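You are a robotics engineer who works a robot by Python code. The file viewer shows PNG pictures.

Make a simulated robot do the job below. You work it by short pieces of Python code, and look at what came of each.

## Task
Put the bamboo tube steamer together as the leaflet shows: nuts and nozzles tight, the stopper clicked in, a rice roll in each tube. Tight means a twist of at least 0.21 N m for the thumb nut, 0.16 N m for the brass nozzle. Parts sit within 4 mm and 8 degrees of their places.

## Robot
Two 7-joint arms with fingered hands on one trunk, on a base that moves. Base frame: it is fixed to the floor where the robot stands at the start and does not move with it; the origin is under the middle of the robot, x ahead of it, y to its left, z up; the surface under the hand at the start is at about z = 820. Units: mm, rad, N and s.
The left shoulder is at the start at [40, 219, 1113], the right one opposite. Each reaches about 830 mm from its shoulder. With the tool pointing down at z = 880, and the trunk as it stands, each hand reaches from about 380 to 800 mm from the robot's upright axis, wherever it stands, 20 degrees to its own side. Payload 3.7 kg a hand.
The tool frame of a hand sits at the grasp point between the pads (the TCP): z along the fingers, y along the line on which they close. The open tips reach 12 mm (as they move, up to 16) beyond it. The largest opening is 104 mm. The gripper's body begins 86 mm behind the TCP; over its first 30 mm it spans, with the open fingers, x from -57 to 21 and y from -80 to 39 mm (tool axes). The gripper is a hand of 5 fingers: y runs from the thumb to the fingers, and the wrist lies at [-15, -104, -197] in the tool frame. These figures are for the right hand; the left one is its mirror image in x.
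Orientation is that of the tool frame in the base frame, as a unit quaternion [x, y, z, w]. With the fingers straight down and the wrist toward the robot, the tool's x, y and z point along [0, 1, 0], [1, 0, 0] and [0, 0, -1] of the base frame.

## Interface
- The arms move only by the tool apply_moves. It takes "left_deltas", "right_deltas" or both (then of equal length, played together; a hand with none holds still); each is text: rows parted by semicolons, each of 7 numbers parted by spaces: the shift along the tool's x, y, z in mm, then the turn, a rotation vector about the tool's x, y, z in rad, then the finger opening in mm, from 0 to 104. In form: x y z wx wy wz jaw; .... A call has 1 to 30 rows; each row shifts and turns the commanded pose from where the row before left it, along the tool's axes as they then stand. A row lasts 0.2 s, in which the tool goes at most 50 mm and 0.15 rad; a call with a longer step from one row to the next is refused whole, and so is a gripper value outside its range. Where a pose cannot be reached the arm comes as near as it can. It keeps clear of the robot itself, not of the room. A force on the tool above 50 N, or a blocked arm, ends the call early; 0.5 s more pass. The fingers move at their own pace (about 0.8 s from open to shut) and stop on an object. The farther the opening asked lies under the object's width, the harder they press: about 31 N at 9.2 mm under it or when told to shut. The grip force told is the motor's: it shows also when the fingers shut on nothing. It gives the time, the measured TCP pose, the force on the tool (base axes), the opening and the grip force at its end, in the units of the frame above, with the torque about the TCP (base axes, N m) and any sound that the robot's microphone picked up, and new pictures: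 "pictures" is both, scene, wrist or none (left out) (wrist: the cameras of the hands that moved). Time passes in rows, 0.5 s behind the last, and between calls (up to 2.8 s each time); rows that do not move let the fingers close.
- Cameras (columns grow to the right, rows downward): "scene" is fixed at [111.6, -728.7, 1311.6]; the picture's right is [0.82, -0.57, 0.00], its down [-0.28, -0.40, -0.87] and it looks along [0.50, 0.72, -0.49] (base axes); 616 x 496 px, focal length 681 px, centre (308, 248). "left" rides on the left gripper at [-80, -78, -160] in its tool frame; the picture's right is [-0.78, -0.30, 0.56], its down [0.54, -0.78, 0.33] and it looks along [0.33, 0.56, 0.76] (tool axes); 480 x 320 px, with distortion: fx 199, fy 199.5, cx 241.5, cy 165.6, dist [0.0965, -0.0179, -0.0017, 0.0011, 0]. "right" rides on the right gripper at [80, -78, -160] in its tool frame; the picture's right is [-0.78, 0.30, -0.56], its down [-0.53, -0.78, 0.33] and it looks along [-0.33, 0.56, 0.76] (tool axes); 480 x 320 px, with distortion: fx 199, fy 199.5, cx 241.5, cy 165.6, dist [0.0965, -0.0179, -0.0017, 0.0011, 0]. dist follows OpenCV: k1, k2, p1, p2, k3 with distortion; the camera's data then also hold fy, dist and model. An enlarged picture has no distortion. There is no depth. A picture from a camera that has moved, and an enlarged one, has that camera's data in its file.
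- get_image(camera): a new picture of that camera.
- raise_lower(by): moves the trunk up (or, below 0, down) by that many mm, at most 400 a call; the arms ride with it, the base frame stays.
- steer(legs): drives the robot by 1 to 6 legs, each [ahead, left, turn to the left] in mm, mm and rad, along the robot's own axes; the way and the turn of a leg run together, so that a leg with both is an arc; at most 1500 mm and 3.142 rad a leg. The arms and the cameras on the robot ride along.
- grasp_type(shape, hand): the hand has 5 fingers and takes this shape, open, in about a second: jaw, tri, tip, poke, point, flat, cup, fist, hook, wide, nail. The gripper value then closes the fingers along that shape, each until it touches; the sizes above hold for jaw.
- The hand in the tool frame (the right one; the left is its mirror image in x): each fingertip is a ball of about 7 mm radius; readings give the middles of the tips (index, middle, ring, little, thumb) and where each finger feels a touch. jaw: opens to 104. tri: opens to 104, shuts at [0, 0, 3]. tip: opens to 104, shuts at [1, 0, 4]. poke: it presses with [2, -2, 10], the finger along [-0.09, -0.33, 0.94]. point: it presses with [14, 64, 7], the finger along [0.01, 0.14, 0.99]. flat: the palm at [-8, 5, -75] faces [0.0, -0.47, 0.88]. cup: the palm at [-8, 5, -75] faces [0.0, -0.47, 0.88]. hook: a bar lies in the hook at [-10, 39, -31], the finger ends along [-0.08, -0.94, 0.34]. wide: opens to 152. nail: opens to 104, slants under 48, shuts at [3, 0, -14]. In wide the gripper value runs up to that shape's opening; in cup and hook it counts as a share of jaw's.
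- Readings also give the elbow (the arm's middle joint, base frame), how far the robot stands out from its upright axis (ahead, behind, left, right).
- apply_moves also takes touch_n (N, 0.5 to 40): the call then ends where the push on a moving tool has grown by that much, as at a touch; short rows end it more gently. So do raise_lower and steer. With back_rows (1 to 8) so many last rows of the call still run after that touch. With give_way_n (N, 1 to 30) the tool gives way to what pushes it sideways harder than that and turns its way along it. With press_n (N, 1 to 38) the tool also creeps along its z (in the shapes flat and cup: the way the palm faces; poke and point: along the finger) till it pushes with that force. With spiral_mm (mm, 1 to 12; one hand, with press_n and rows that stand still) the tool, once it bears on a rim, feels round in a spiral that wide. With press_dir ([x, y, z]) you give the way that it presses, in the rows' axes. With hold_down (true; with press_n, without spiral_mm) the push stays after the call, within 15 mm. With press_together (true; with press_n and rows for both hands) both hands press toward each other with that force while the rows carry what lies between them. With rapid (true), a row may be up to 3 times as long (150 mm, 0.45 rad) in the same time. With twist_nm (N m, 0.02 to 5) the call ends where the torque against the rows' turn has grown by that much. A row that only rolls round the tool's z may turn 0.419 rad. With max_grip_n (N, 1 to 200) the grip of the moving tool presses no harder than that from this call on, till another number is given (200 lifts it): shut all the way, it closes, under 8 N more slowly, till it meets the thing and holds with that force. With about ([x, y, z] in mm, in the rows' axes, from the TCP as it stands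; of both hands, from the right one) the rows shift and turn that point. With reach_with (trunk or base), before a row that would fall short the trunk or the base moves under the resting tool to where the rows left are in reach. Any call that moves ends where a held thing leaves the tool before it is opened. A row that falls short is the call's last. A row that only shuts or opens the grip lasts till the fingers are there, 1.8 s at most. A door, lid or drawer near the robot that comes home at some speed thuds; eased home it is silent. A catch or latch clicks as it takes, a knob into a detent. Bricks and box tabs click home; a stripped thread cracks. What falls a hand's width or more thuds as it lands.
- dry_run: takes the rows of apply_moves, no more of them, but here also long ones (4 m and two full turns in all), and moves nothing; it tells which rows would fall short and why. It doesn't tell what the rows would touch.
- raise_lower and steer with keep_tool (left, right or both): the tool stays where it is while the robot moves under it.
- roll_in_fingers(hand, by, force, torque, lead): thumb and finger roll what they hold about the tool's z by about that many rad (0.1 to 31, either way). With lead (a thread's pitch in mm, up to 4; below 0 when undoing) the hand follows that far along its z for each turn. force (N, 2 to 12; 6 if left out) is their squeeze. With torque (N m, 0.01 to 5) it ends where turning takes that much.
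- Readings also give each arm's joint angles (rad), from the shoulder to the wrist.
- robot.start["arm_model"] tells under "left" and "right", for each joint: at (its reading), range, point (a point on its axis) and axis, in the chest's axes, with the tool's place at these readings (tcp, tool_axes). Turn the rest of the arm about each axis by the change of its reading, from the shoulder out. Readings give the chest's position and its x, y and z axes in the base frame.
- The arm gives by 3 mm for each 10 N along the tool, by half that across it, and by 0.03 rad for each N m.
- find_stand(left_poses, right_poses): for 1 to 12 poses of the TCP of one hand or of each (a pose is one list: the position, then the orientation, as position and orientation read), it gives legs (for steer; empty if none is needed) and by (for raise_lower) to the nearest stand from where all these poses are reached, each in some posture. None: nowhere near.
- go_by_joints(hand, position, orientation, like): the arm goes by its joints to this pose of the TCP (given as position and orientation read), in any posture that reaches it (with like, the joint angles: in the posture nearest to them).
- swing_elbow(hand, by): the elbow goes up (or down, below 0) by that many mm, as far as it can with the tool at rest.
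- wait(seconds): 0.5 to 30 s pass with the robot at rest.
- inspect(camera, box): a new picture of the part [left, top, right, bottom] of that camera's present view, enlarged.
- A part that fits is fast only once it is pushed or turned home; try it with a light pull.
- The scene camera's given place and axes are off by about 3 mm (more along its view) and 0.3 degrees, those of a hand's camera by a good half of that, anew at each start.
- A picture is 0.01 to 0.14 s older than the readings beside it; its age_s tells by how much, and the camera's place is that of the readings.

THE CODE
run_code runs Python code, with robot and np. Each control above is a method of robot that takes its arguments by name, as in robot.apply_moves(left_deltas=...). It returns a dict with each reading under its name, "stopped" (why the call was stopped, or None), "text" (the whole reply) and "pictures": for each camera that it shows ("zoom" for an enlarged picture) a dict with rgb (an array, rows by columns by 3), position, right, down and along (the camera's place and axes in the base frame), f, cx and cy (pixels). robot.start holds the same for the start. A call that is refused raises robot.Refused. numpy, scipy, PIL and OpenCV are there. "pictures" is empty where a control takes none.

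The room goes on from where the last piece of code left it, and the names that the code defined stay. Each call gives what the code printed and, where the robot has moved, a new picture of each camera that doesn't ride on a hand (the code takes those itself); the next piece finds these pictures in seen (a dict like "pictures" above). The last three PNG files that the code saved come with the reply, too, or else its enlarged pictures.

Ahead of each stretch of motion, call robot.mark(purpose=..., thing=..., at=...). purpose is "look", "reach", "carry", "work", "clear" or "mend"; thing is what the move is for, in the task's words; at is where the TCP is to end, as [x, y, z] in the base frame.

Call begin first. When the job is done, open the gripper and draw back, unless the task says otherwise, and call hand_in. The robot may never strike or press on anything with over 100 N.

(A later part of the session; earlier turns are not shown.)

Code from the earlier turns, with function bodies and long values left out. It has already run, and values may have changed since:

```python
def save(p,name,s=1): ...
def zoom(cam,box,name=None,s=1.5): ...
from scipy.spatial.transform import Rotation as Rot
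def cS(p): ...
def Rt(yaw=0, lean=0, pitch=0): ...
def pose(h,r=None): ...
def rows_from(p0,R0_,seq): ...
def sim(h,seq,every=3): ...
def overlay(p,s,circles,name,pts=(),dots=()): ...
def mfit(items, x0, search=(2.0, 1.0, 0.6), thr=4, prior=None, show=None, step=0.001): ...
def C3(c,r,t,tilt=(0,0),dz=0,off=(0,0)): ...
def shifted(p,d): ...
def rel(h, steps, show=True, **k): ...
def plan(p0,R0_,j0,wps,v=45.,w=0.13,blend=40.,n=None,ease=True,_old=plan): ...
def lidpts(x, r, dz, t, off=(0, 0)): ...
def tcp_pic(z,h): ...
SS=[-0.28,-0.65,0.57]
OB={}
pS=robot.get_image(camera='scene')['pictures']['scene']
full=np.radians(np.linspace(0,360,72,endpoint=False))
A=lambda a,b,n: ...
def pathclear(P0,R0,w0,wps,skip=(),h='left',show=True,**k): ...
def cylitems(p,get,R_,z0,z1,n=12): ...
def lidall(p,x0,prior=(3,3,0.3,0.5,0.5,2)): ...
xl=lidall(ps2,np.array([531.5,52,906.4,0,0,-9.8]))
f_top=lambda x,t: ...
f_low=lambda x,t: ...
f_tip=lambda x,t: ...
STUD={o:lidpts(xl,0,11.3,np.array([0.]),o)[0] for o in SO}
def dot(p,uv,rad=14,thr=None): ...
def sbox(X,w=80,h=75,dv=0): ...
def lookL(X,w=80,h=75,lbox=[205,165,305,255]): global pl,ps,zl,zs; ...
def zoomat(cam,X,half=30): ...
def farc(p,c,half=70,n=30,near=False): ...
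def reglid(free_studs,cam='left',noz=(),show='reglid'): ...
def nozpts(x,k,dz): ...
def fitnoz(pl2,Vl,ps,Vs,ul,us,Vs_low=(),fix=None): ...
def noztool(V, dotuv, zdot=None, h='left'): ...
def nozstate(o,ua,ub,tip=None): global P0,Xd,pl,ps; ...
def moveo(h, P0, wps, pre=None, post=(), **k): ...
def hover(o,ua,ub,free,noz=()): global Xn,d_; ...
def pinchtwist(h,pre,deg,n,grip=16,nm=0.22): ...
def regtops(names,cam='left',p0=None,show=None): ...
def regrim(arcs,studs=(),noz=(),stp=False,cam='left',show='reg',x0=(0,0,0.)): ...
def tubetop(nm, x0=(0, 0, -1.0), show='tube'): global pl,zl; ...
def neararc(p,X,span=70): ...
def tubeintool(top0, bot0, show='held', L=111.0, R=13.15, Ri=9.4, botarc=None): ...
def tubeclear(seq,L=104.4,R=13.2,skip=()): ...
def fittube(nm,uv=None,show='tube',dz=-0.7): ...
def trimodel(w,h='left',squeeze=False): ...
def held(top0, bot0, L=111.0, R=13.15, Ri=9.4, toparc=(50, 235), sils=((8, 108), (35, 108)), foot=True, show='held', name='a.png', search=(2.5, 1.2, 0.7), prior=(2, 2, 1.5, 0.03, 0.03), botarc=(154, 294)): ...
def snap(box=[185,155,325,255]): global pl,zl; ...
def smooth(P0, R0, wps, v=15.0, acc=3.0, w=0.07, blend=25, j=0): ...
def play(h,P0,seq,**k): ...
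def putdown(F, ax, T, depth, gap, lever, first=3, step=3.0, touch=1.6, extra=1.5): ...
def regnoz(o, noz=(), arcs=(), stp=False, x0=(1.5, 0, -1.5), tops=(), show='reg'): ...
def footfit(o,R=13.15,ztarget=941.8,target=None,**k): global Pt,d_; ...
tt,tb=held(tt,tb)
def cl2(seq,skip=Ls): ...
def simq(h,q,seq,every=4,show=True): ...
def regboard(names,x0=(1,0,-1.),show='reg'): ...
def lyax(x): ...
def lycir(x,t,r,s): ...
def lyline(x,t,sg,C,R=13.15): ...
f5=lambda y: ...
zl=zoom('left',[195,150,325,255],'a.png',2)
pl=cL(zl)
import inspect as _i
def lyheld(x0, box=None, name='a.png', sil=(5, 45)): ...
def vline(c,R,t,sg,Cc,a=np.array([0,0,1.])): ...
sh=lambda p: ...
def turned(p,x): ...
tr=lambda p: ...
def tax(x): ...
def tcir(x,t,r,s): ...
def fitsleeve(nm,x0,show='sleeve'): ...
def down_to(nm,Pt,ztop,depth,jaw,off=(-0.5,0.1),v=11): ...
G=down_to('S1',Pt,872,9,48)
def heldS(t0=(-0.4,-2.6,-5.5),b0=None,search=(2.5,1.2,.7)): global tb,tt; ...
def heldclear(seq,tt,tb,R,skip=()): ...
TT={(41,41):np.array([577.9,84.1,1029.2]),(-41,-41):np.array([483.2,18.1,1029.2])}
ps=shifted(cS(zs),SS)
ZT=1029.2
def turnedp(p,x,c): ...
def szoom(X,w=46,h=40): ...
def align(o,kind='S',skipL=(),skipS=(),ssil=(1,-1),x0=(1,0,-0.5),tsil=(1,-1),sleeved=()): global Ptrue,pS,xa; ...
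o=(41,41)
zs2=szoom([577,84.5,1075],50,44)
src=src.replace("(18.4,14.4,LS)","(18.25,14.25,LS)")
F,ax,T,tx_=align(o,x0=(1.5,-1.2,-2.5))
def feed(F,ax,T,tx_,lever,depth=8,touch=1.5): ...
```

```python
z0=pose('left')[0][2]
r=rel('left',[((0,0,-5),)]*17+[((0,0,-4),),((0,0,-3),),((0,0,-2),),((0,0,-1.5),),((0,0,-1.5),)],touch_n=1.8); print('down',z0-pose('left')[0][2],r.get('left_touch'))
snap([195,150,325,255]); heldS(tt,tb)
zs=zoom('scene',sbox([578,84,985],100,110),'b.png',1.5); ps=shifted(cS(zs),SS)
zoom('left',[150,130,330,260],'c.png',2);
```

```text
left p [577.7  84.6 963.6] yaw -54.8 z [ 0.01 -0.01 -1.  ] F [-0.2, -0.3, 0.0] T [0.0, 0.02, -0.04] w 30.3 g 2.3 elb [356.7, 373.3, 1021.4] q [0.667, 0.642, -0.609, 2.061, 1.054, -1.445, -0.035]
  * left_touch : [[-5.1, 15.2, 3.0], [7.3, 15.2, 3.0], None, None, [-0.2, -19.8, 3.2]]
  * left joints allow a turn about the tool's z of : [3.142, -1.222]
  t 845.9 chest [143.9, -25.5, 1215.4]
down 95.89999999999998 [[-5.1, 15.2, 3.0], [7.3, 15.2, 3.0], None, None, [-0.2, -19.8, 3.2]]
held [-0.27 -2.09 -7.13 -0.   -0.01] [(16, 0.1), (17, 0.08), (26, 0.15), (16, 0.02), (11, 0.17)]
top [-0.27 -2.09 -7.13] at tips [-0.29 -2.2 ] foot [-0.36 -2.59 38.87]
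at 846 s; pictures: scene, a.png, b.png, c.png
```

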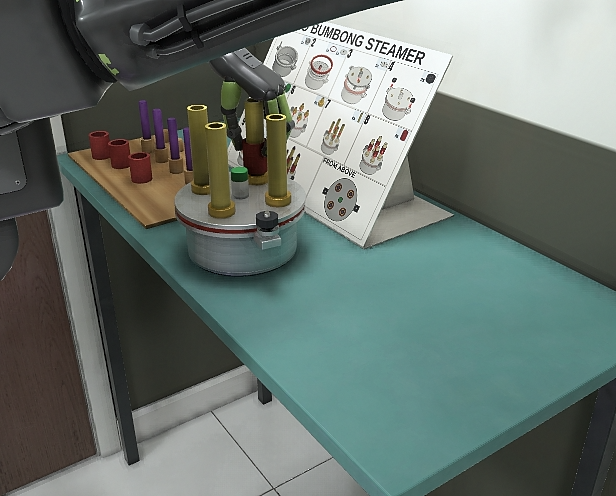

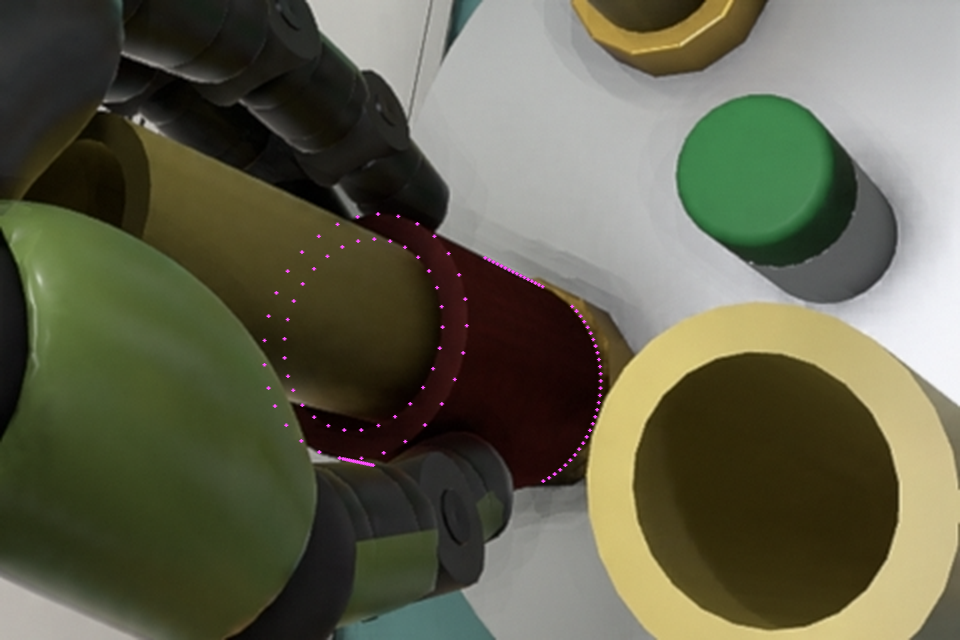

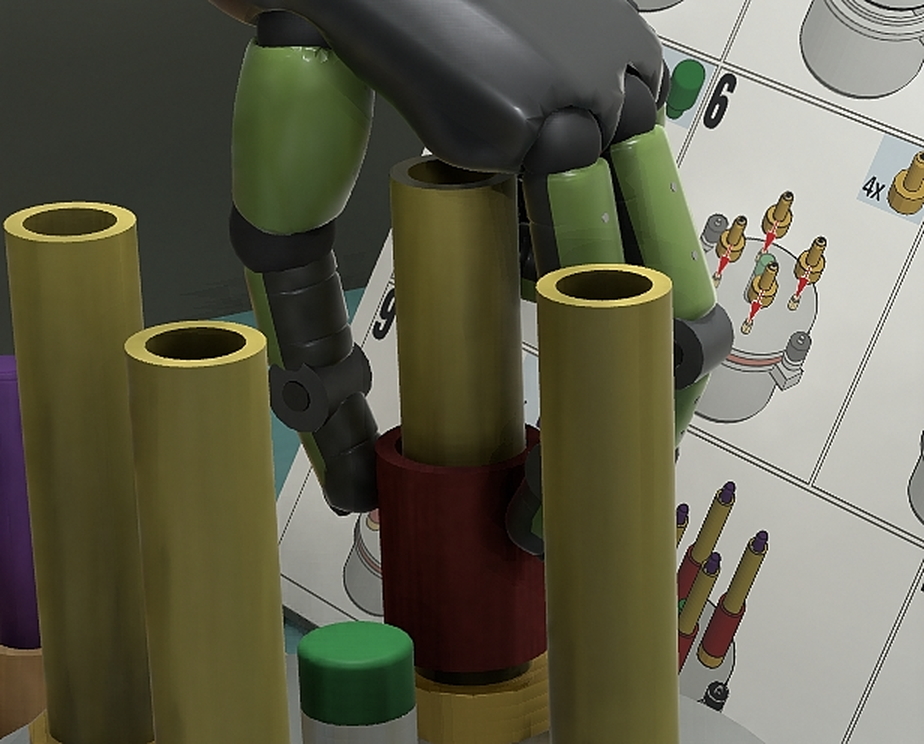

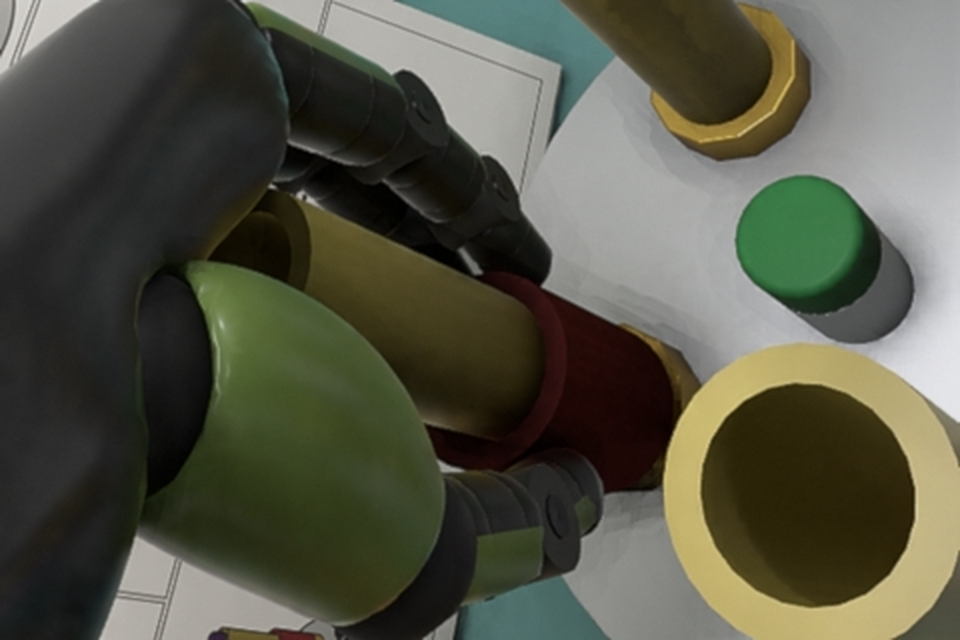

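```python
def yawof(h='left'): return np.degrees(np.arctan2(*pose(h)[1].apply([0,1,0])[[1,0]]))
OB.pop('S1'); OB['V4141']=[*STUD[(41,41)][:2],18.5,964.5]
OFFS=(-0.4,-1.6)
def toitem(P0,nm,yaw,zh,jaw,off,jrel,zup=1056,mid=None,show=False):
    Rm=pose('left')[1]; Rn=Rt(yaw); H=np.r_[OB[nm][:2],zh]-Rn.apply([*off,0]); P1=np.r_[P0[:2],zup]
    m=np.array(mid if mid is not None else [(P1[0]+H[0])/2,P1[1]+0.45*(H[1]-P1[1]),zup+8])
    wps=[(P1+[0,0,10],Rm,jaw),(m,Rt((yawof()+yaw)/2),jaw),(H+[0,0,70],Rn,jaw),(H,Rn,jaw)]
    return P1,H,wps
P0=np.r_[TT[(41,41)][:2],962]-pose('left')[1].apply([0,-2.1,0])
P1,H,wps=toitem(P0,'S2',-35,896,48,OFFS,44)
seq,m=pathclear(P0,pose('left')[1],44,wps,v=38,blend=25); print(len(seq),m)
print(robot.dry_run(left_deltas=rows_from(P0,pose('left')[1],seq))['text'][:100]); sim('left',seq,4)
```

```text
[579.1  82.5 976.5] yaw -55 45 [('B4141', 'ring', 4.6), ('V4141', 'thumb', 6.0), ('B41-41', 'index', 29.1)]
[ 579.1   82.5 1005.6] yaw -55 46 [('B4141', 'thumb', 8.8), ('B41-41', 'index', 29.6), ('V4141', 'thumb', 31.6)]
[ 579.1   82.5 1041.8] yaw -55 47 [('B4141', 'thumb', 11.8), ('B41-41', 'index', 35.8), ('B-4141', 'thumb', 43.4)]
[ 573.   103.4 1065.6] yaw -53 48 [('B4141', 'index', 25.6), ('B-4141', 'thumb', 52.5), ('B41-41', 'index', 61.0)]
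[ 562.9  138.2 1065.1] yaw -50 48 [('B4141', 'index', 27.1), ('B-4141', 'thumb', 65.4), ('B41-41', 'index', 90.2)]
[ 552.7  173.1 1064.6] yaw -48 48 [('B4141', 'index', 50.3), ('B-4141', 'index', 70.2), ('V4141', 'index', 98.4)]
[ 542.9  207.7 1061.2] yaw -45 48 [('B4141', 'index', 79.5), ('B-4141', 'index', 86.0), ('leaflet', 'index', 99.0)]
[ 535.   239.2 1045.4] yaw -43 48 [('leaflet', 'index', 99.0), ('B4141', 'index', 105.2), ('B-4141', 'index', 105.4)]
[ 527.9  269.3 1026.4] yaw -41 48 [('R1', 'middle', 98.1), ('leaflet', 'middle', 99.0), ('earA', 'index', 112.7)]
[ 520.7  299.4 1007.5] yaw -39 48 [('R1', 'middle', 72.5), ('leaflet', 'palm', 99.0), ('R2', 'middle', 101.1)]
[513.6 329.5 988.5] yaw -37 48 [('R1', 'middle', 55.7), ('R2', 'middle', 69.1), ('leaflet', 'palm', 99.0)]
[506.9 357.5 966.9] yaw -35 48 [('R2', 'middle', 41.5), ('R1', 'index', 51.1), ('R3', 'middle', 83.9)]
[505.1 365.2 932.3] yaw -35 48 [('R2', 'middle', 20.2), ('R1', 'index', 37.3), ('S2', 'thumb', 50.8)]
[505.1 365.2 908.1] yaw -35 48 [('R2', 'middle', 14.6), ('S2', 'thumb', 27.5), ('R1', 'index', 32.0)]
[505.1 365.2 896. ] yaw -35 48 [('R2', 'middle', 13.0), ('S2', 'thumb', 16.6), ('R1', 'index', 30.1)]
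15 4.6
every row is in reach
left fingertips at the last pose, as now bent (base frame): [[517.0, 349.0, 89
   0 [579.  83. 977.] e0.3 elb [ 364.  371. 1027.] [ 0.7   0.64 -0.6   2.06  1.07 -1.47 -0.02]
   4 [ 563.  138. 1065.] e0.0 elb [ 370.  403. 1070.] [ 0.83  0.75 -0.42  2.14  1.29 -1.65  0.08]
   8 [ 528.  269. 1026.] e0.1 elb [ 232.  479. 1090.] [ 0.22  1.13  0.07  2.18  1.44 -1.42 -0.11]
   12 [505. 365. 932.] e0.0 elb [ 148.  457. 1045.] [-0.3   0.96  0.48  2.02  1.36 -1.32 -0.47]
   14 [505. 365. 896.] e0.2 elb [ 141.  447. 1032.] [-0.32  0.91  0.42  1.98  1.31 -1.25 -0.53]
at 846 s; pictures: scene
```

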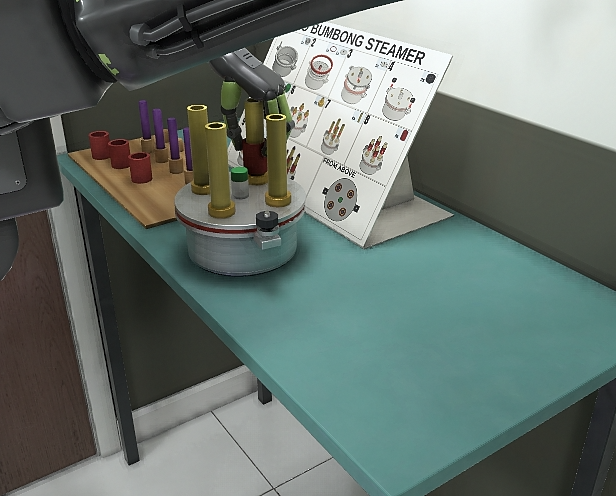

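```python
def leave_and_go(P0,thing,nxt,nm,yaw,zh,jaw,off,jrel,zup=1056,mid=None,vup=26):
    Rm=pose('left')[1]; P1,H,wps=toitem(P0,nm,yaw,zh,jaw,off,jrel,zup,mid)
    robot.mark(purpose='clear',thing=thing,at=P1.round().tolist())
    r=moveo('left',P0,[(P1,Rm,jaw if jaw>jrel else jrel)],pre=jrel,v=vup)
    if r['stopped']: return None
    robot.mark(purpose='reach',thing=nxt,at=H.round().tolist())
    r=moveo('left',P1,wps[1:],v=40,blend=30); return H
H=leave_and_go(P0,'red sleeve','red sleeve','S2',-35,896,48,OFFS,44)
snap([195,150,325,255])
fs=_i.getsource(fitsleeve).replace('18.4','18.25').replace('14.4','14.25').replace('872.','871.'); exec(fs)
Pt=fitsleeve('S2',np.array([1.3,0,-1]))
zs=zoom('scene',sbox([578,84,975],100,110),'b.png',1.5)
```

```text
left p [ 577.6   85.2 1057.6] yaw -54.8 z [ 0.01 -0.01 -1.  ] F [0.1, -1.4, -0.1] T [0.03, 0.02, -0.01] w 46.9 g 0.1 elb [400.4, 364.8, 1064.2] q [0.902, 0.607, -0.555, 2.072, 1.208, -1.646, 0.08]
  * left joints allow a turn about the tool's z of : [3.142, -3.142]
  t 848.4 chest [144.0, -25.5, 1215.4]
left p [505.8 366.8 898.1] yaw -35.3 z [-0. -0. -1.] F [-0.7, 0.2, 1.1] T [0.01, -0.01, 0.01] w 46.9 g 0.1 elb [145.8, 439.2, 1021.3] q [-0.279, 0.869, 0.426, 1.986, 1.288, -1.316, -0.541]
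  * left joints allow a turn about the tool's z of : [2.967, -1.745]
  t 852.1 chest [142.5, -22.8, 1217.2]
sleeve [ 1.86 -0.4  -3.93] [(34, 0.05), (36, 0.18), (30, 0.06), (7, 0.09), (10, 0.08)]
true tcp [508.31 366.41 893.94] sleeve top in tool [-3.23 -3.53 22.95]
at 852 s; pictures: scene, a.png, b.png
```

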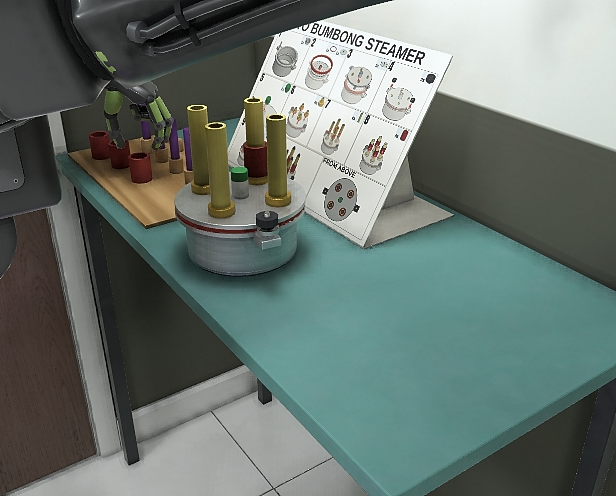

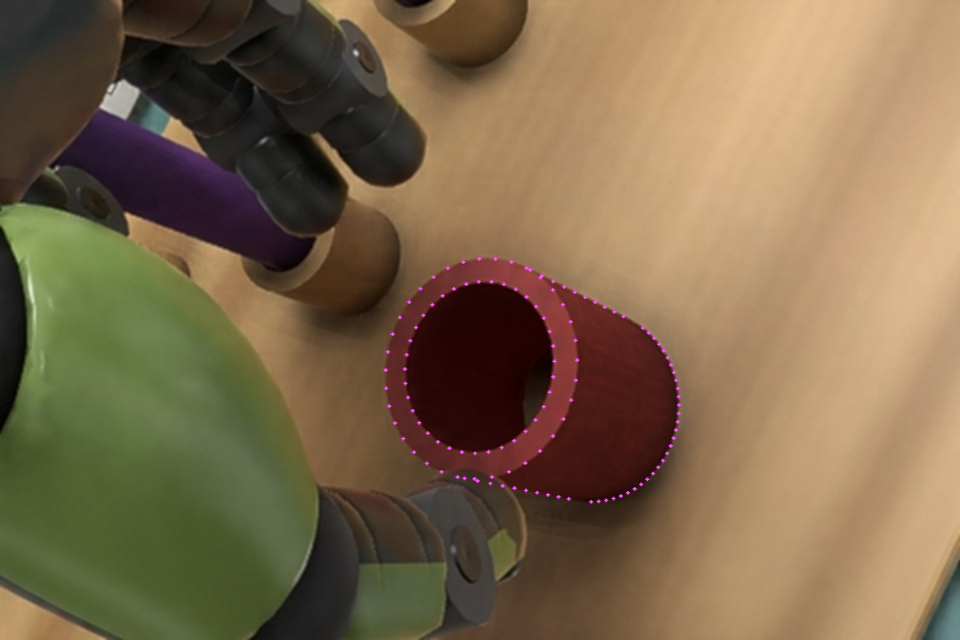

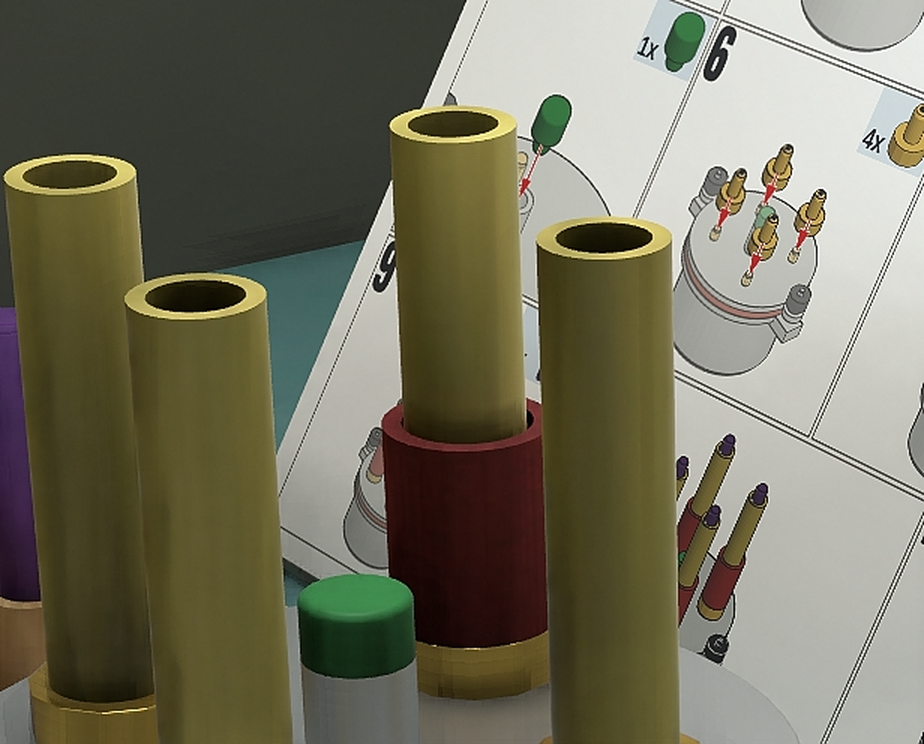

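```python
def heldS(t0=(-0.2,-2.1,-5.5),b0=None,search=(2.5,1.2,.7)):
    global tt,tb
    tt,tb=held(np.array(t0),np.array(t0)+[0,0,45] if b0 is None else np.array(b0),L=45.,R=18.25,Ri=14.25,toparc=(0,350),sils=((22,43),(2,10)),botarc=(160,270),prior=(1,1,1,.03,.03),search=search)
def grab_sleeve(nm,Pt):
    global G
    G=down_to(nm,Pt,871,8.5,48,off=OFFS)
    snap([195,150,325,255]); Pt=fitsleeve(nm,G-tcp_pic(zl,'left')); e=G-Pt; print('error',e.round(2))
    if np.linalg.norm(e[:2])>3 or abs(e[2])>4: print('NOT CLOSED'); return None
    steps=([(e,None,48)] if (np.linalg.norm(e[:2])>0.9 or abs(e[2])>1.6) else [])+[((0,0,0),None,0)]
    r=rel('left',steps,max_grip_n=2.5); print(r['left_fingertips'])
    snap([195,150,325,255]); ft=np.array(r['left_fingertips']); yc=(ft[:2,1].mean()+ft[4,1])/2+0.5
    heldS((-0.3,yc,-5.0)); return G if len(steps)>1 else Pt
P0=grab_sleeve('S2',Pt)
```

```text
left p [502.6 366.9 870.8] yaw -35.3 z [-0.  0. -1.] F [0.4, -0.5, -0.5] T [-0.04, 0.02, -0.01] w 46.9 g 0.1 elb [138.3, 435.7, 1012.4] q [-0.304, 0.829, 0.396, 1.955, 1.257, -1.267, -0.593]
  * left joints allow a turn about the tool's z of : [2.967, -2.793]
  t 853.2 chest [142.4, -22.8, 1217.2]
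sleeve [ 1.56 -0.43 -2.79] [(35, 0.06), (36, 0.15), (29, 0.05), (8, 0.07), (10, 0.11)]
true tcp [504.58 365.97 867.23] sleeve top in tool [-0.75 -0.77 -3.77]
error [ 0.48 -0.77 -1.23]
left p [502.4 365.8 869.6] yaw -35.3 z [ 0.  0. -1.] F [1.6, -0.2, 2.3] T [-0.02, -0.02, -0.05] w 29.3 g 1.9 elb [134.8, 432.6, 1012.4] q [-0.307, 0.826, 0.394, 1.957, 1.253, -1.262, -0.593]
  * left_touch : [[-5.5, 16.2, 3.6], [6.0, 17.1, 4.2], None, None, [-0.6, -19.1, 2.8]]
  * left joints allow a turn about the tool's z of : [2.967, -2.793]
  t 855.1 chest [142.3, -22.9, 1217.2]
[[-9.3, 20.7, 3.8], [8.3, 21.0, 3.7], [25.2, -5.4, -59.1], [35.9, -6.5, -64.7], [-0.1, -25.4, 3.2]]
held [-0.71 -1.91 -5.13  0.   -0.  ] [(24, 0.09), (30, 0.12), (30, 0.05), (16, 0.07), (12, 0.23)]
top [-0.71 -1.91 -5.13] at tips [-0.71 -1.93] foot [-0.67 -2.02 39.87]
at 855 s; pictures: scene, a.png
```

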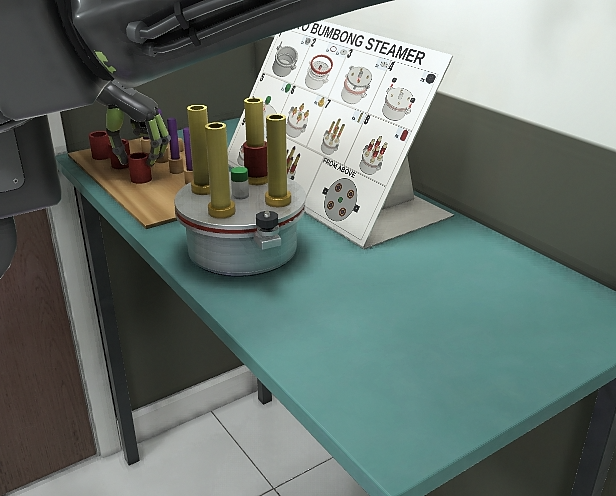

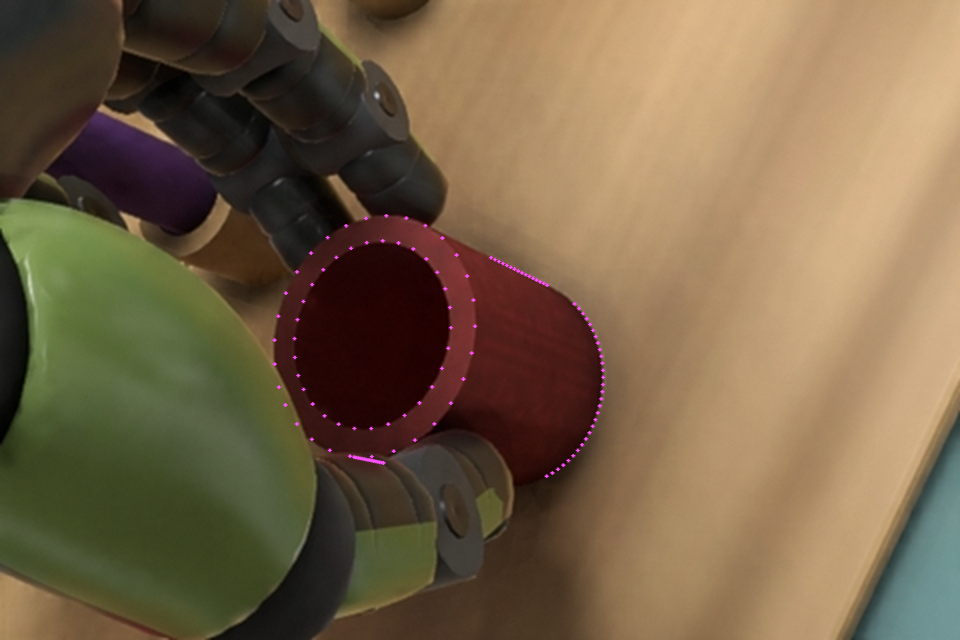

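```python
def carry_to(P0,nm,o,yaw,R,thing,gap=12,zv=85,midy=175,go=True,v=24,wgrip=34,midx=None):
    Rm=pose('left')[1]; Rh=Rt(yaw); Hh=TT[o]+[0,0,gap]-Rh.apply(tb); y0=yawof()
    f=(P0[1]-midy)/(P0[1]-Hh[1]); m=np.r_[P0[0]+f*(Hh[0]-P0[0]) if midx is None else midx,midy,Hh[2]+9]
    wps=[(P0+[0,0,zv],Rm,0),(m,Rt(y0+(yaw-y0)*min(1,f+0.15)),0),(Hh+[0,0,9],Rh,0),(Hh,Rh,0)]
    seq=smooth(P0,Rm,wps,v=v,acc=3.3,j=0,blend=40,w=0.09); sk=(nm,'H'+nm[1]) if nm[0]=='R' else (nm,)
    a=cl2([(P,Q,wgrip) for P,Q,j in seq],(nm,)); b=heldclear(seq,tt,tb,R,sk)
    ma=min(a,key=lambda c:c[2]); mb=min([c for c in b if c[0]!='floor'],key=lambda c:c[2]); print(len(seq),'rows; hand',ma,'held',mb)
    dr=robot.dry_run(left_deltas=rows_from(P0,Rm,seq[:30]))['text']; print(dr.split('\n')[0][:300])
    if not go or len(seq)>30 or ma[2]<5 or mb[2]<8 or not dr.startswith('every'): print('NOT MOVED'); sim('left',seq,3); return None
    robot.mark(purpose='carry',thing=thing,at=Hh.round().tolist())
    r=play('left',P0,seq); print(r.get('left_touch')); return Hh
o=(41,-41); Hh=carry_to(P0,'S2',o,-50,18.5,'red sleeve',zv=100)
if Hh is not None:
    snap([195,150,325,255]); heldS(tt,tb); ps=szoom(TT[o]+[0,0,16],60,60)
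    F,ax,T,tx_=align(o,x0=(1.5,-1.2,-2.5),sleeved=((41,41),))
```

```text
28 rows; hand ('R2', 'ring', 11.9) held ('B41-41', 'held', 11.7)
every row is in reach
left p [ 562.7    1.9 1082.9] yaw -50.0 z [-0.    0.01 -1.  ] F [0.8, -0.5, -0.1] T [0.0, -0.02, 0.0] w 32.1 g 2.6 elb [449.9, 309.0, 1092.9] q [1.094, 0.419, -0.766, 2.077, 1.091, -1.705, 0.407]
  * left_touch : [[-5.9, 16.2, 4.2], [5.6, 17.0, 4.0], None, None, [-0.5, -19.1, 2.8]]
  * left joints allow a turn about the tool's z of : [3.316, -2.967]
  t 861.7 chest [144.5, -25.7, 1215.6]
tips [-8.8, 21.5, 4.2] [8.3, 21.0, 3.7] [-0.1, -25.4, 3.2]
[[-5.9, 16.2, 4.2], [5.6, 17.0, 4.0], None, None, [-0.5, -19.1, 2.8]]
held [-0.28 -1.66 -4.92 -0.02 -0.01] [(23, 0.12), (30, 0.07), (30, 0.04), (16, 0.05), (14, 0.14)]
top [-0.28 -1.66 -4.92] at tips [-0.44 -1.76] foot [-1.11 -2.19 40.07]
cam [ 0.4  0.  -1.9  0.1 -4.7 -0.1] tcp [ 565.3    1.5 1080.6]
foot [ 563.22    2.77 1040.42] axis x100 [  -2.     0.2 -100. ] tube top [ 564.41    4.06 1029.2 ] tube axis x100 [   0.2   -0.  -100. ] corr [1.19 1.3 ] gap 11.2
{(-41, 41): [497.1, 98.5], (-41, -41): [483.0, 17.9], (41, 41): [578.2, 84.8], (41, -41): [564.4, 4.1]}
at 862 s; pictures: scene, a.png, b.png
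```

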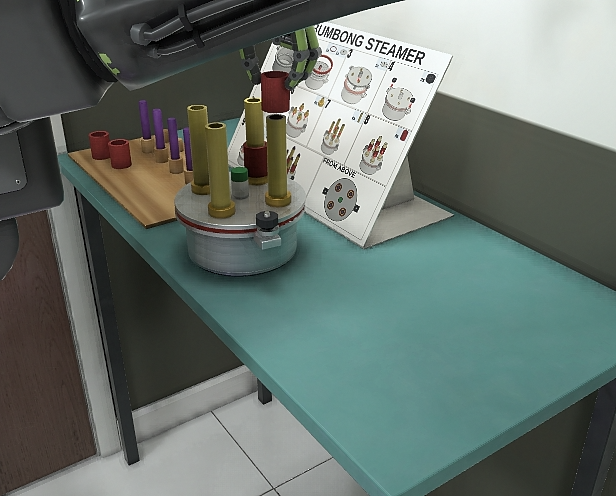

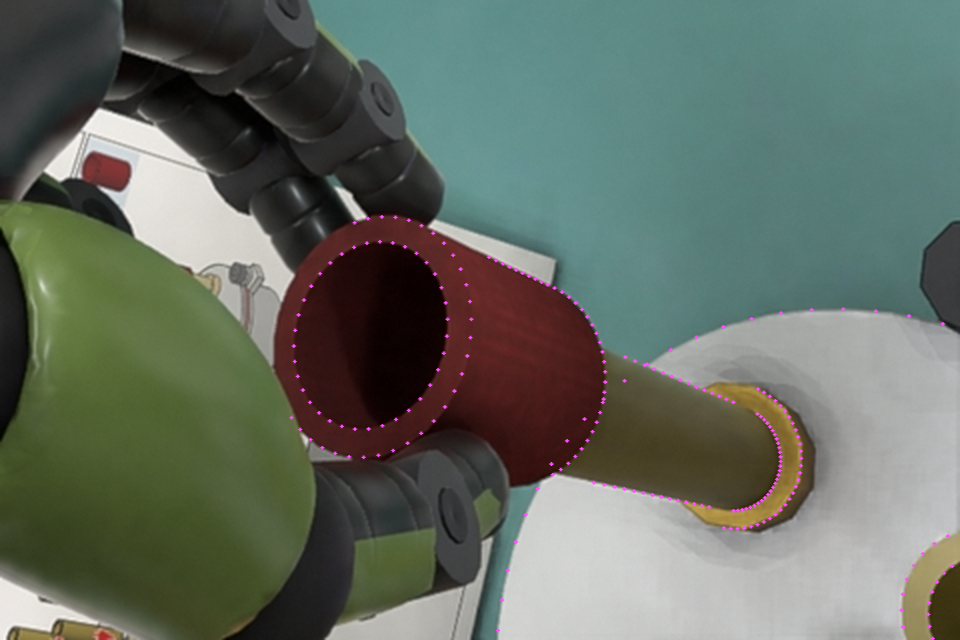

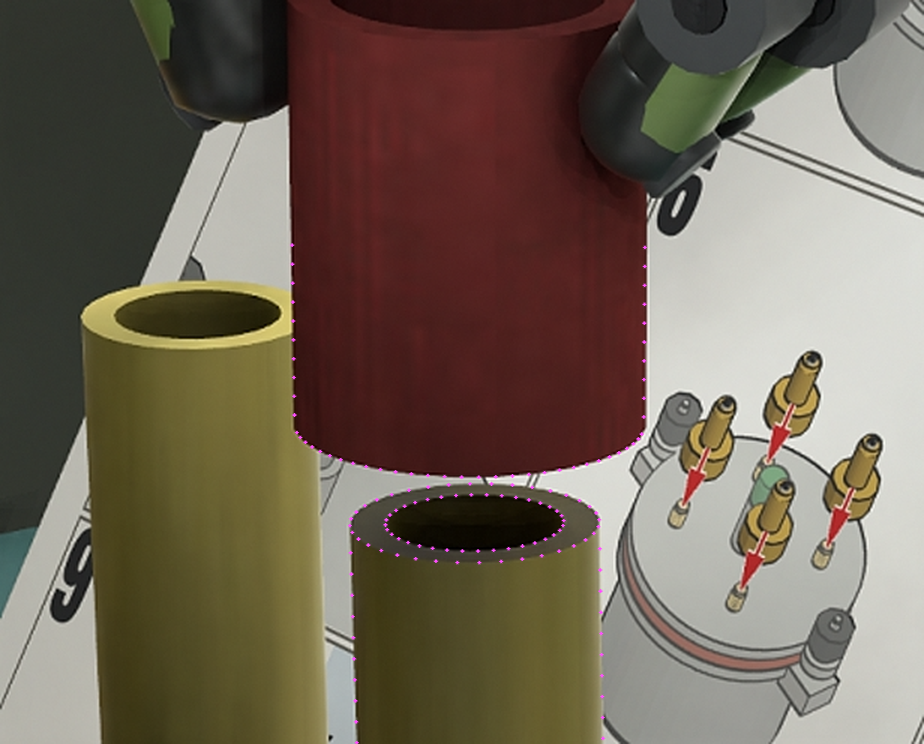

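```python
def sleeve_on(o,F,ax,T,tx_):
    global ps
    robot.mark(purpose='carry',thing='red sleeve',at=[round(T[0]),round(T[1]),962])
    t0,b0=tt.copy(),tb.copy(); zA=pose('left')[0][2]; r=feed(F,ax,T,tx_,tb[2])
    snap([195,150,325,255]); heldS(tt,tb); mv=np.abs(np.r_[tt-t0,tb-b0]).max(); print('moved in grip',mv.round(2))
    if r['stopped'] or mv>1.3:
        ps=szoom(T,60,60); save(ps,'b.png',1.5); print('HALT'); return False
    # go on till the tube's top is 67.5 mm above the TCP or the sleeve is 2 mm over the flange
    zf=F[2]-(F[2]-T[2]+8); ztcp=zf+tb[2]; rest=min(zf-919.4-2,ztcp-(ZT-67.5)); print('rest',rest,'gap after',zf-rest-919.4)
    tail=[4,3,2,1.5,1.5]; n=int(np.ceil((rest-sum(tail))/5)); z0=pose('left')[0][2]
    r=rel('left',[((0,0,-(rest-sum(tail))/n),)]*n+[((0,0,-d),) for d in tail],touch_n=1.8); print('down',z0-pose('left')[0][2],r.get('left_touch'))
    snap([195,150,325,255]); save(zl,'a.png',2); ps=szoom(np.r_[T[:2],980],100,115); save(ps,'b.png',1.5); return not r['stopped']
ok=sleeve_on(o,F,ax,T,tx_)
```

```text
left p [ 564.1    4.  1064.1] yaw -50.1 z [ 0.02 -0.   -1.  ] F [-0.3, 0.4, -0.1] T [-0.02, 0.02, -0.02] w 32.1 g 2.4 elb [441.0, 318.0, 1081.6] q [1.04, 0.447, -0.784, 2.108, 1.038, -1.655, 0.389]
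  * left_touch : [[-6.2, 15.5, 3.9], [5.6, 17.3, 4.1], None, None, [-1.2, -18.3, 3.1]]
  * left joints allow a turn about the tool's z of : [3.316, -2.967]
  t 863.7 chest [144.4, -25.6, 1215.6]
down 18.8 [[-6.2, 15.5, 3.9], [5.6, 17.3, 4.1], None, None, [-1.2, -18.3, 3.1]]
held [-0.27 -1.62 -4.87 -0.02 -0.01] [(23, 0.12), (30, 0.07), (30, 0.04), (16, 0.04), (13, 0.13)]
top [-0.27 -1.62 -4.87] at tips [-0.42 -1.74] foot [-1.05 -2.27 40.12]
moved in grip 0.08
rest 99.61909725395685 gap after 2.180902746043216
left p [562.3   4.6 963.6] yaw -50.1 z [ 0.02 -0.   -1.  ] F [0.1, -0.5, 0.2] T [-0.04, 0.01, -0.02] w 31.5 g 2.3 elb [394.3, 333.4, 1032.4] q [0.812, 0.515, -0.888, 2.107, 0.843, -1.442, 0.311]
  * left_touch : [[-5.9, 16.4, 3.7], [5.5, 15.6, 4.2], None, None, [-0.7, -19.5, 2.7]]
  * left joints allow a turn about the tool's z of : [3.491, -1.047]
  t 868.6 chest [144.2, -25.6, 1215.6]
down 100.49999999999989 [[-5.9, 16.4, 3.7], [5.5, 15.6, 4.2], None, None, [-0.7, -19.5, 2.7]]
at 869 s; pictures: scene, a.png, b.png
```

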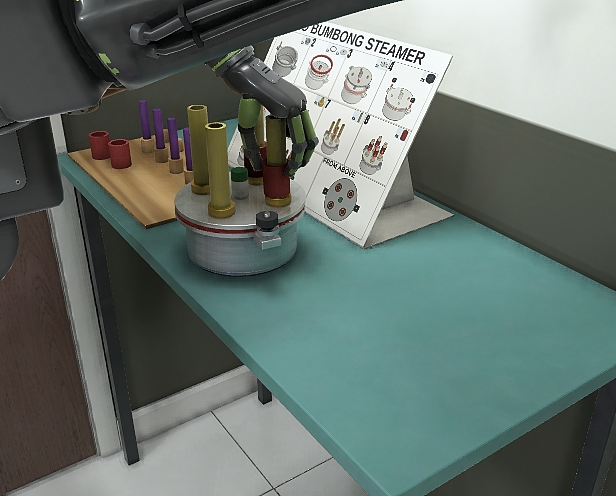

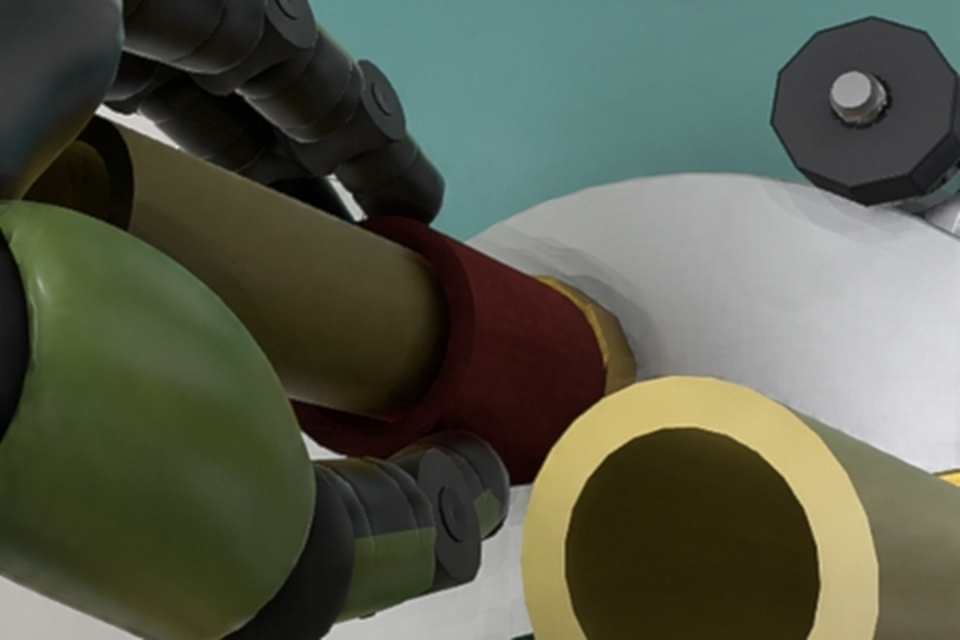

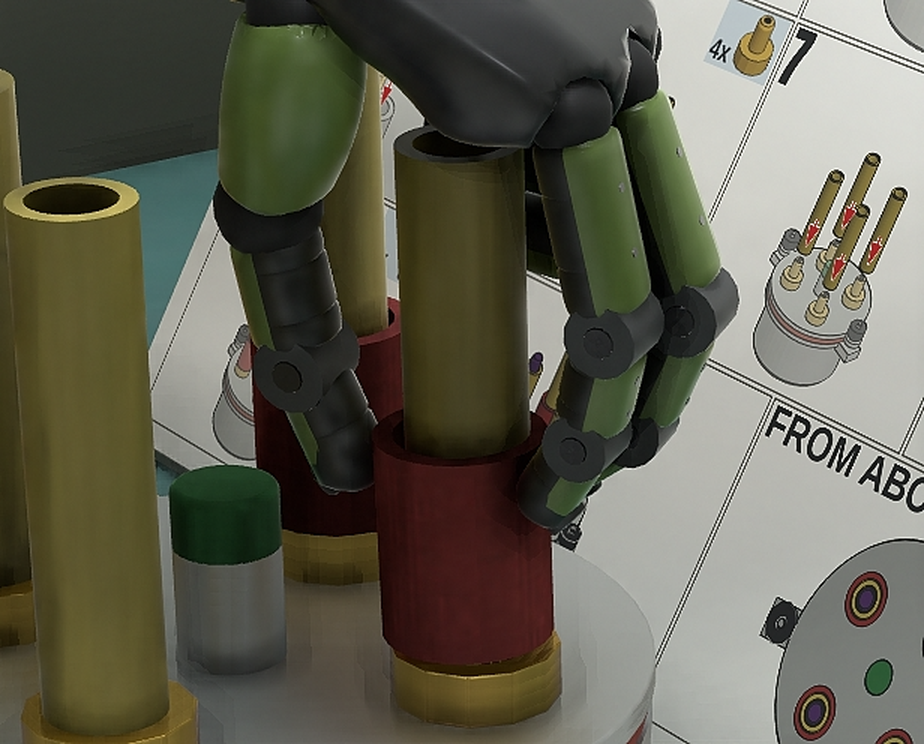

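```python
def checked_go(P0,thing,nxt,nm,yaw,zh,jaw,off,jrel,zup=1056,mid=None,minc=3.5):
    Rm=pose('left')[1]; P1,H,wps=toitem(P0,nm,yaw,zh,jaw,off,jrel,zup,mid)
    s1=plan(P0,Rm,jrel,[(P1,Rm,max(jaw,jrel))],v=26); s2=plan(P1,Rm,max(jaw,jrel),wps[1:],v=40,blend=30)
    a=min(cl2(s1,()),key=lambda c:c[2]); b=min(cl2(s2,()),key=lambda c:c[2]); dr=robot.dry_run(left_deltas=rows_from(P0,Rm,(s1+s2)[:30]))['text']
    print(len(s1),len(s2),a,b,dr.split('\n')[0][:300])
    if a[2]<minc or b[2]<8 or not dr.startswith('every'): print('NOT MOVED'); sim('left',s1+s2,3); return None
    return leave_and_go(P0,thing,nxt,nm,yaw,zh,jaw,off,jrel,zup,mid)
OB.pop('S2'); OB['V41-41']=[*STUD[o][:2],18.5,964.5]
P0=np.r_[TT[o][:2],961.5]-pose('left')[1].apply([-0.4,-1.7,0])
H=checked_go(P0,'red sleeve','red sleeve','S3',-25,896,48,OFFS,44,mid=[538,190,1066])
if H is not None:
    snap([195,150,325,255]); Pt=fitsleeve('S3',np.array([1.6,-0.4,-3])); zs=zoom('scene',sbox([531,50,975],150,130),'b.png',1.5)
```

```text
6 16 ('V41-41', 'thumb', 3.6) ('R3', 'middle', 8.8) every row is in reach
left p [ 563.7    3.9 1058.3] yaw -50.1 z [ 0.02 -0.   -1.  ] F [0.4, -0.1, 0.1] T [0.01, -0.02, -0.01] w 46.5 g 0.1 elb [437.8, 319.4, 1078.0] q [1.026, 0.452, -0.789, 2.112, 1.028, -1.644, 0.386]
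  * left joints allow a turn about the tool's z of : [3.316, -2.967]
  t 871.1 chest [144.4, -25.7, 1215.6]
left p [495.1 452.5 899.7] yaw -24.8 z [ 0.  0. -1.] F [-0.4, 0.3, -0.3] T [-0.02, 0.01, 0.01] w 46.6 g 0.1 elb [123.4, 446.6, 1027.8] q [-0.368, 0.873, 0.621, 1.838, 1.321, -1.309, -0.595]
  * left joints allow a turn about the tool's z of : [2.793, -4.887]
  t 875.3 chest [143.2, -23.7, 1215.9]
sleeve [-0.4   0.59 -3.71] [(35, 0.07), (36, 0.16), (29, 0.04), (9, 0.11), (10, 0.04)]
true tcp [496.32 452.2  895.52] sleeve top in tool [-1.    2.52 24.52]
at 875 s; pictures: scene, a.png, b.png
```

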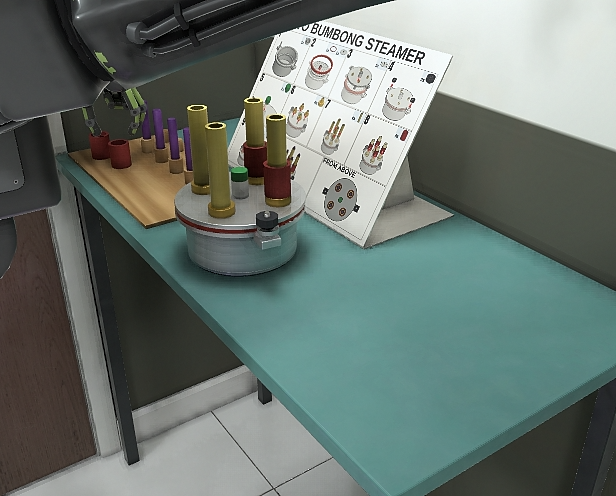

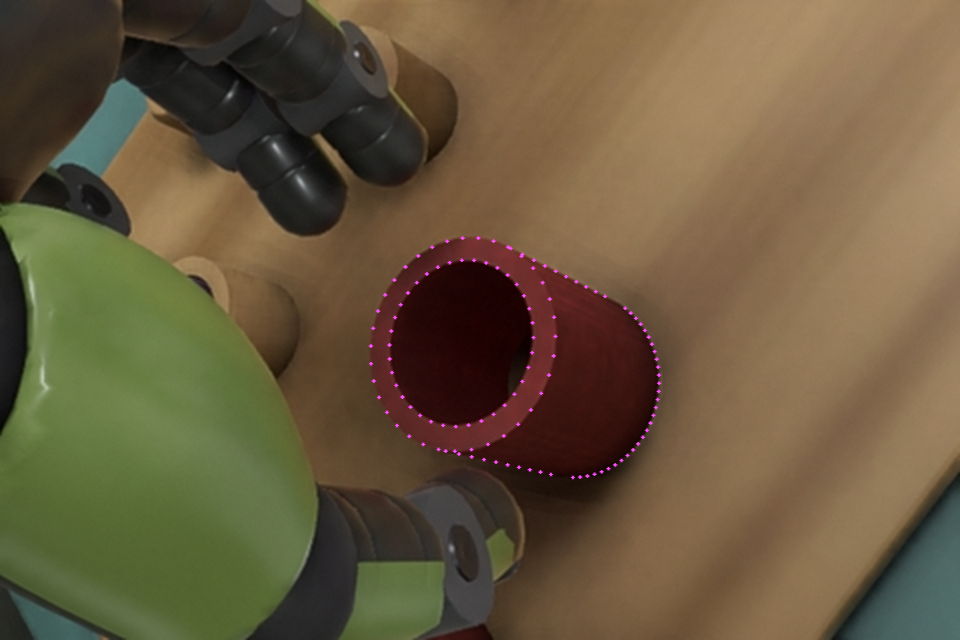

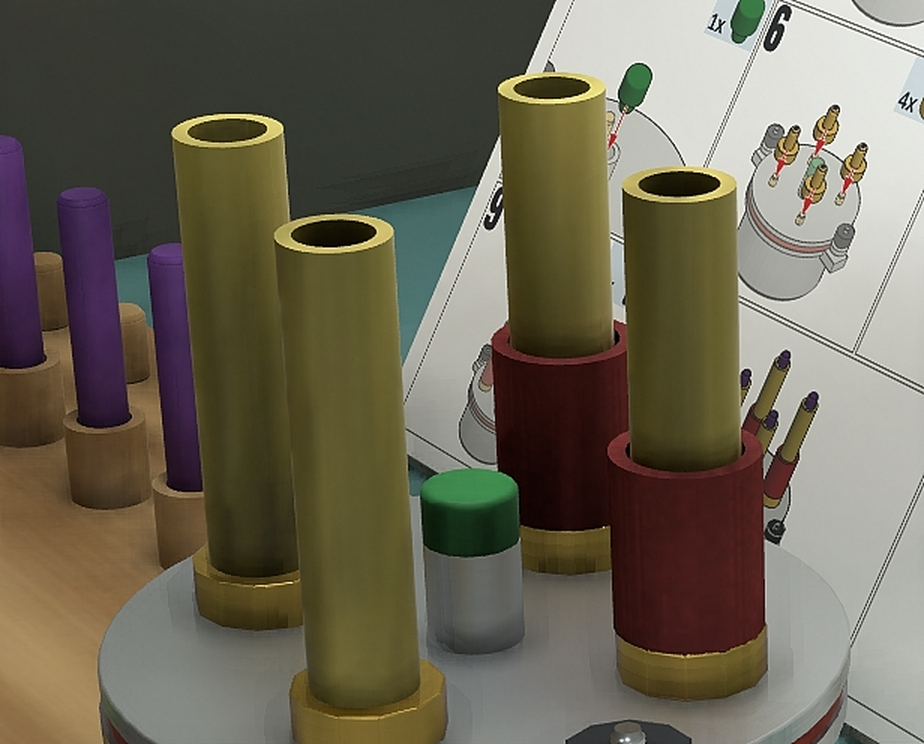

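```python
P0=grab_sleeve('S3',Pt)
o=(-41,-41)
if P0 is not None:
    carry_to(P0,'S3',o,-48,18.5,'red sleeve',zv=100,go=False,v=27,midx=505)
```

```text
left p [499.7 448.8 870. ] yaw -24.8 z [-0.  0. -1.] F [0.0, 0.5, 0.6] T [-0.02, -0.01, 0.0] w 46.6 g 0.0 elb [128.9, 435.8, 1020.2] q [-0.354, 0.84, 0.553, 1.794, 1.288, -1.251, -0.635]
  * left joints allow a turn about the tool's z of : [2.793, -4.887]
  t 876.8 chest [143.3, -23.8, 1215.9]
sleeve [ 1.7  -0.33 -3.21] [(32, 0.07), (36, 0.15), (27, 0.04), (9, 0.14), (10, 0.06)]
true tcp [499.96 447.97 866.31] sleeve top in tool [ 1.38 -2.59 -4.69]
error [-0.14  2.03 -0.31]
left p [498.3 451.9 870.3] yaw -24.8 z [-0.  0. -1.] F [-0.9, 0.5, 1.8] T [-0.02, -0.06, -0.02] w 29.6 g 2.3 elb [127.6, 438.6, 1019.7] q [-0.354, 0.841, 0.557, 1.789, 1.293, -1.251, -0.642]
  * left_touch : [[-8.1, 16.3, 4.1], [5.8, 17.9, 4.0], None, None, [0.2, -18.1, 3.2]]
  * left joints allow a turn about the tool's z of : [2.793, -4.887]
  t 878.2 chest [143.2, -23.8, 1215.9]
[[-9.0, 21.9, 3.8], [9.1, 22.8, 4.6], [25.1, -6.9, -59.0], [36.1, -8.4, -63.3], [-0.5, -23.2, 3.9]]
held [-1.16 -0.32 -5.06  0.   -0.01] [(26, 0.09), (30, 0.15), (30, 0.04), (16, 0.03), (15, 0.23)]
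top [-1.16 -0.32 -5.06] at tips [-1.13 -0.4 ] foot [-1.02 -0.72 39.93]
29 rows; hand ('R3', 'middle', 13.2) held ('B-41-41', 'held', 11.7)
every row is in reach
NOT MOVED
   0 [500. 450. 868.] e0.0 elb [ 131.  437. 1020.] [-0.34  0.84  0.54  1.77  1.29 -1.25 -0.65]
   3 [500. 450. 893.] e0.2 elb [ 132.  444. 1028.] [-0.35  0.87  0.58  1.81  1.32 -1.29 -0.6 ]
   6 [500. 447. 947.] e0.0 elb [ 140.  458. 1046.] [-0.34  0.95  0.66  1.87  1.37 -1.39 -0.51]
   9 [501. 389. 993.] e0.0 elb [ 154.  469. 1063.] [-0.29  1.02  0.64  2.05  1.42 -1.44 -0.33]
   12 [ 502.  317. 1026.] e0.0 elb [ 180.  486. 1092.] [-0.16  1.14  0.48  2.21  1.46 -1.41 -0.12]
   15 [ 504.  245. 1058.] e0.0 elb [ 218.  506. 1172.] [ 0.32  1.4  -0.07  2.31  1.55 -1.22  0.12]
   18 [ 503.  172. 1087.] e0.0 elb [ 315.  466. 1123.] [ 0.84  1.06 -0.41  2.36  1.45 -1.54  0.32]
   21 [ 494.   95. 1090.] e0.0 elb [ 389.  410. 1111.] [ 1.03  0.79 -0.62  2.4   1.32 -1.67  0.53]
   24 [ 487.   41. 1090.] e0.0 elb [ 429.  362. 1110.] [ 1.11  0.61 -0.75  2.39  1.23 -1.73  0.65]
   27 [ 484.   18. 1083.] e0.0 elb [ 441.  342. 1106.] [ 1.12  0.53 -0.81  2.38  1.17 -1.73  0.68]
   28 [ 484.   18. 1081.] e0.0 elb [ 440.  342. 1105.] [ 1.11  0.54 -0.81  2.38  1.16 -1.73  0.68]
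at 878 s; pictures: scene, a.png
```

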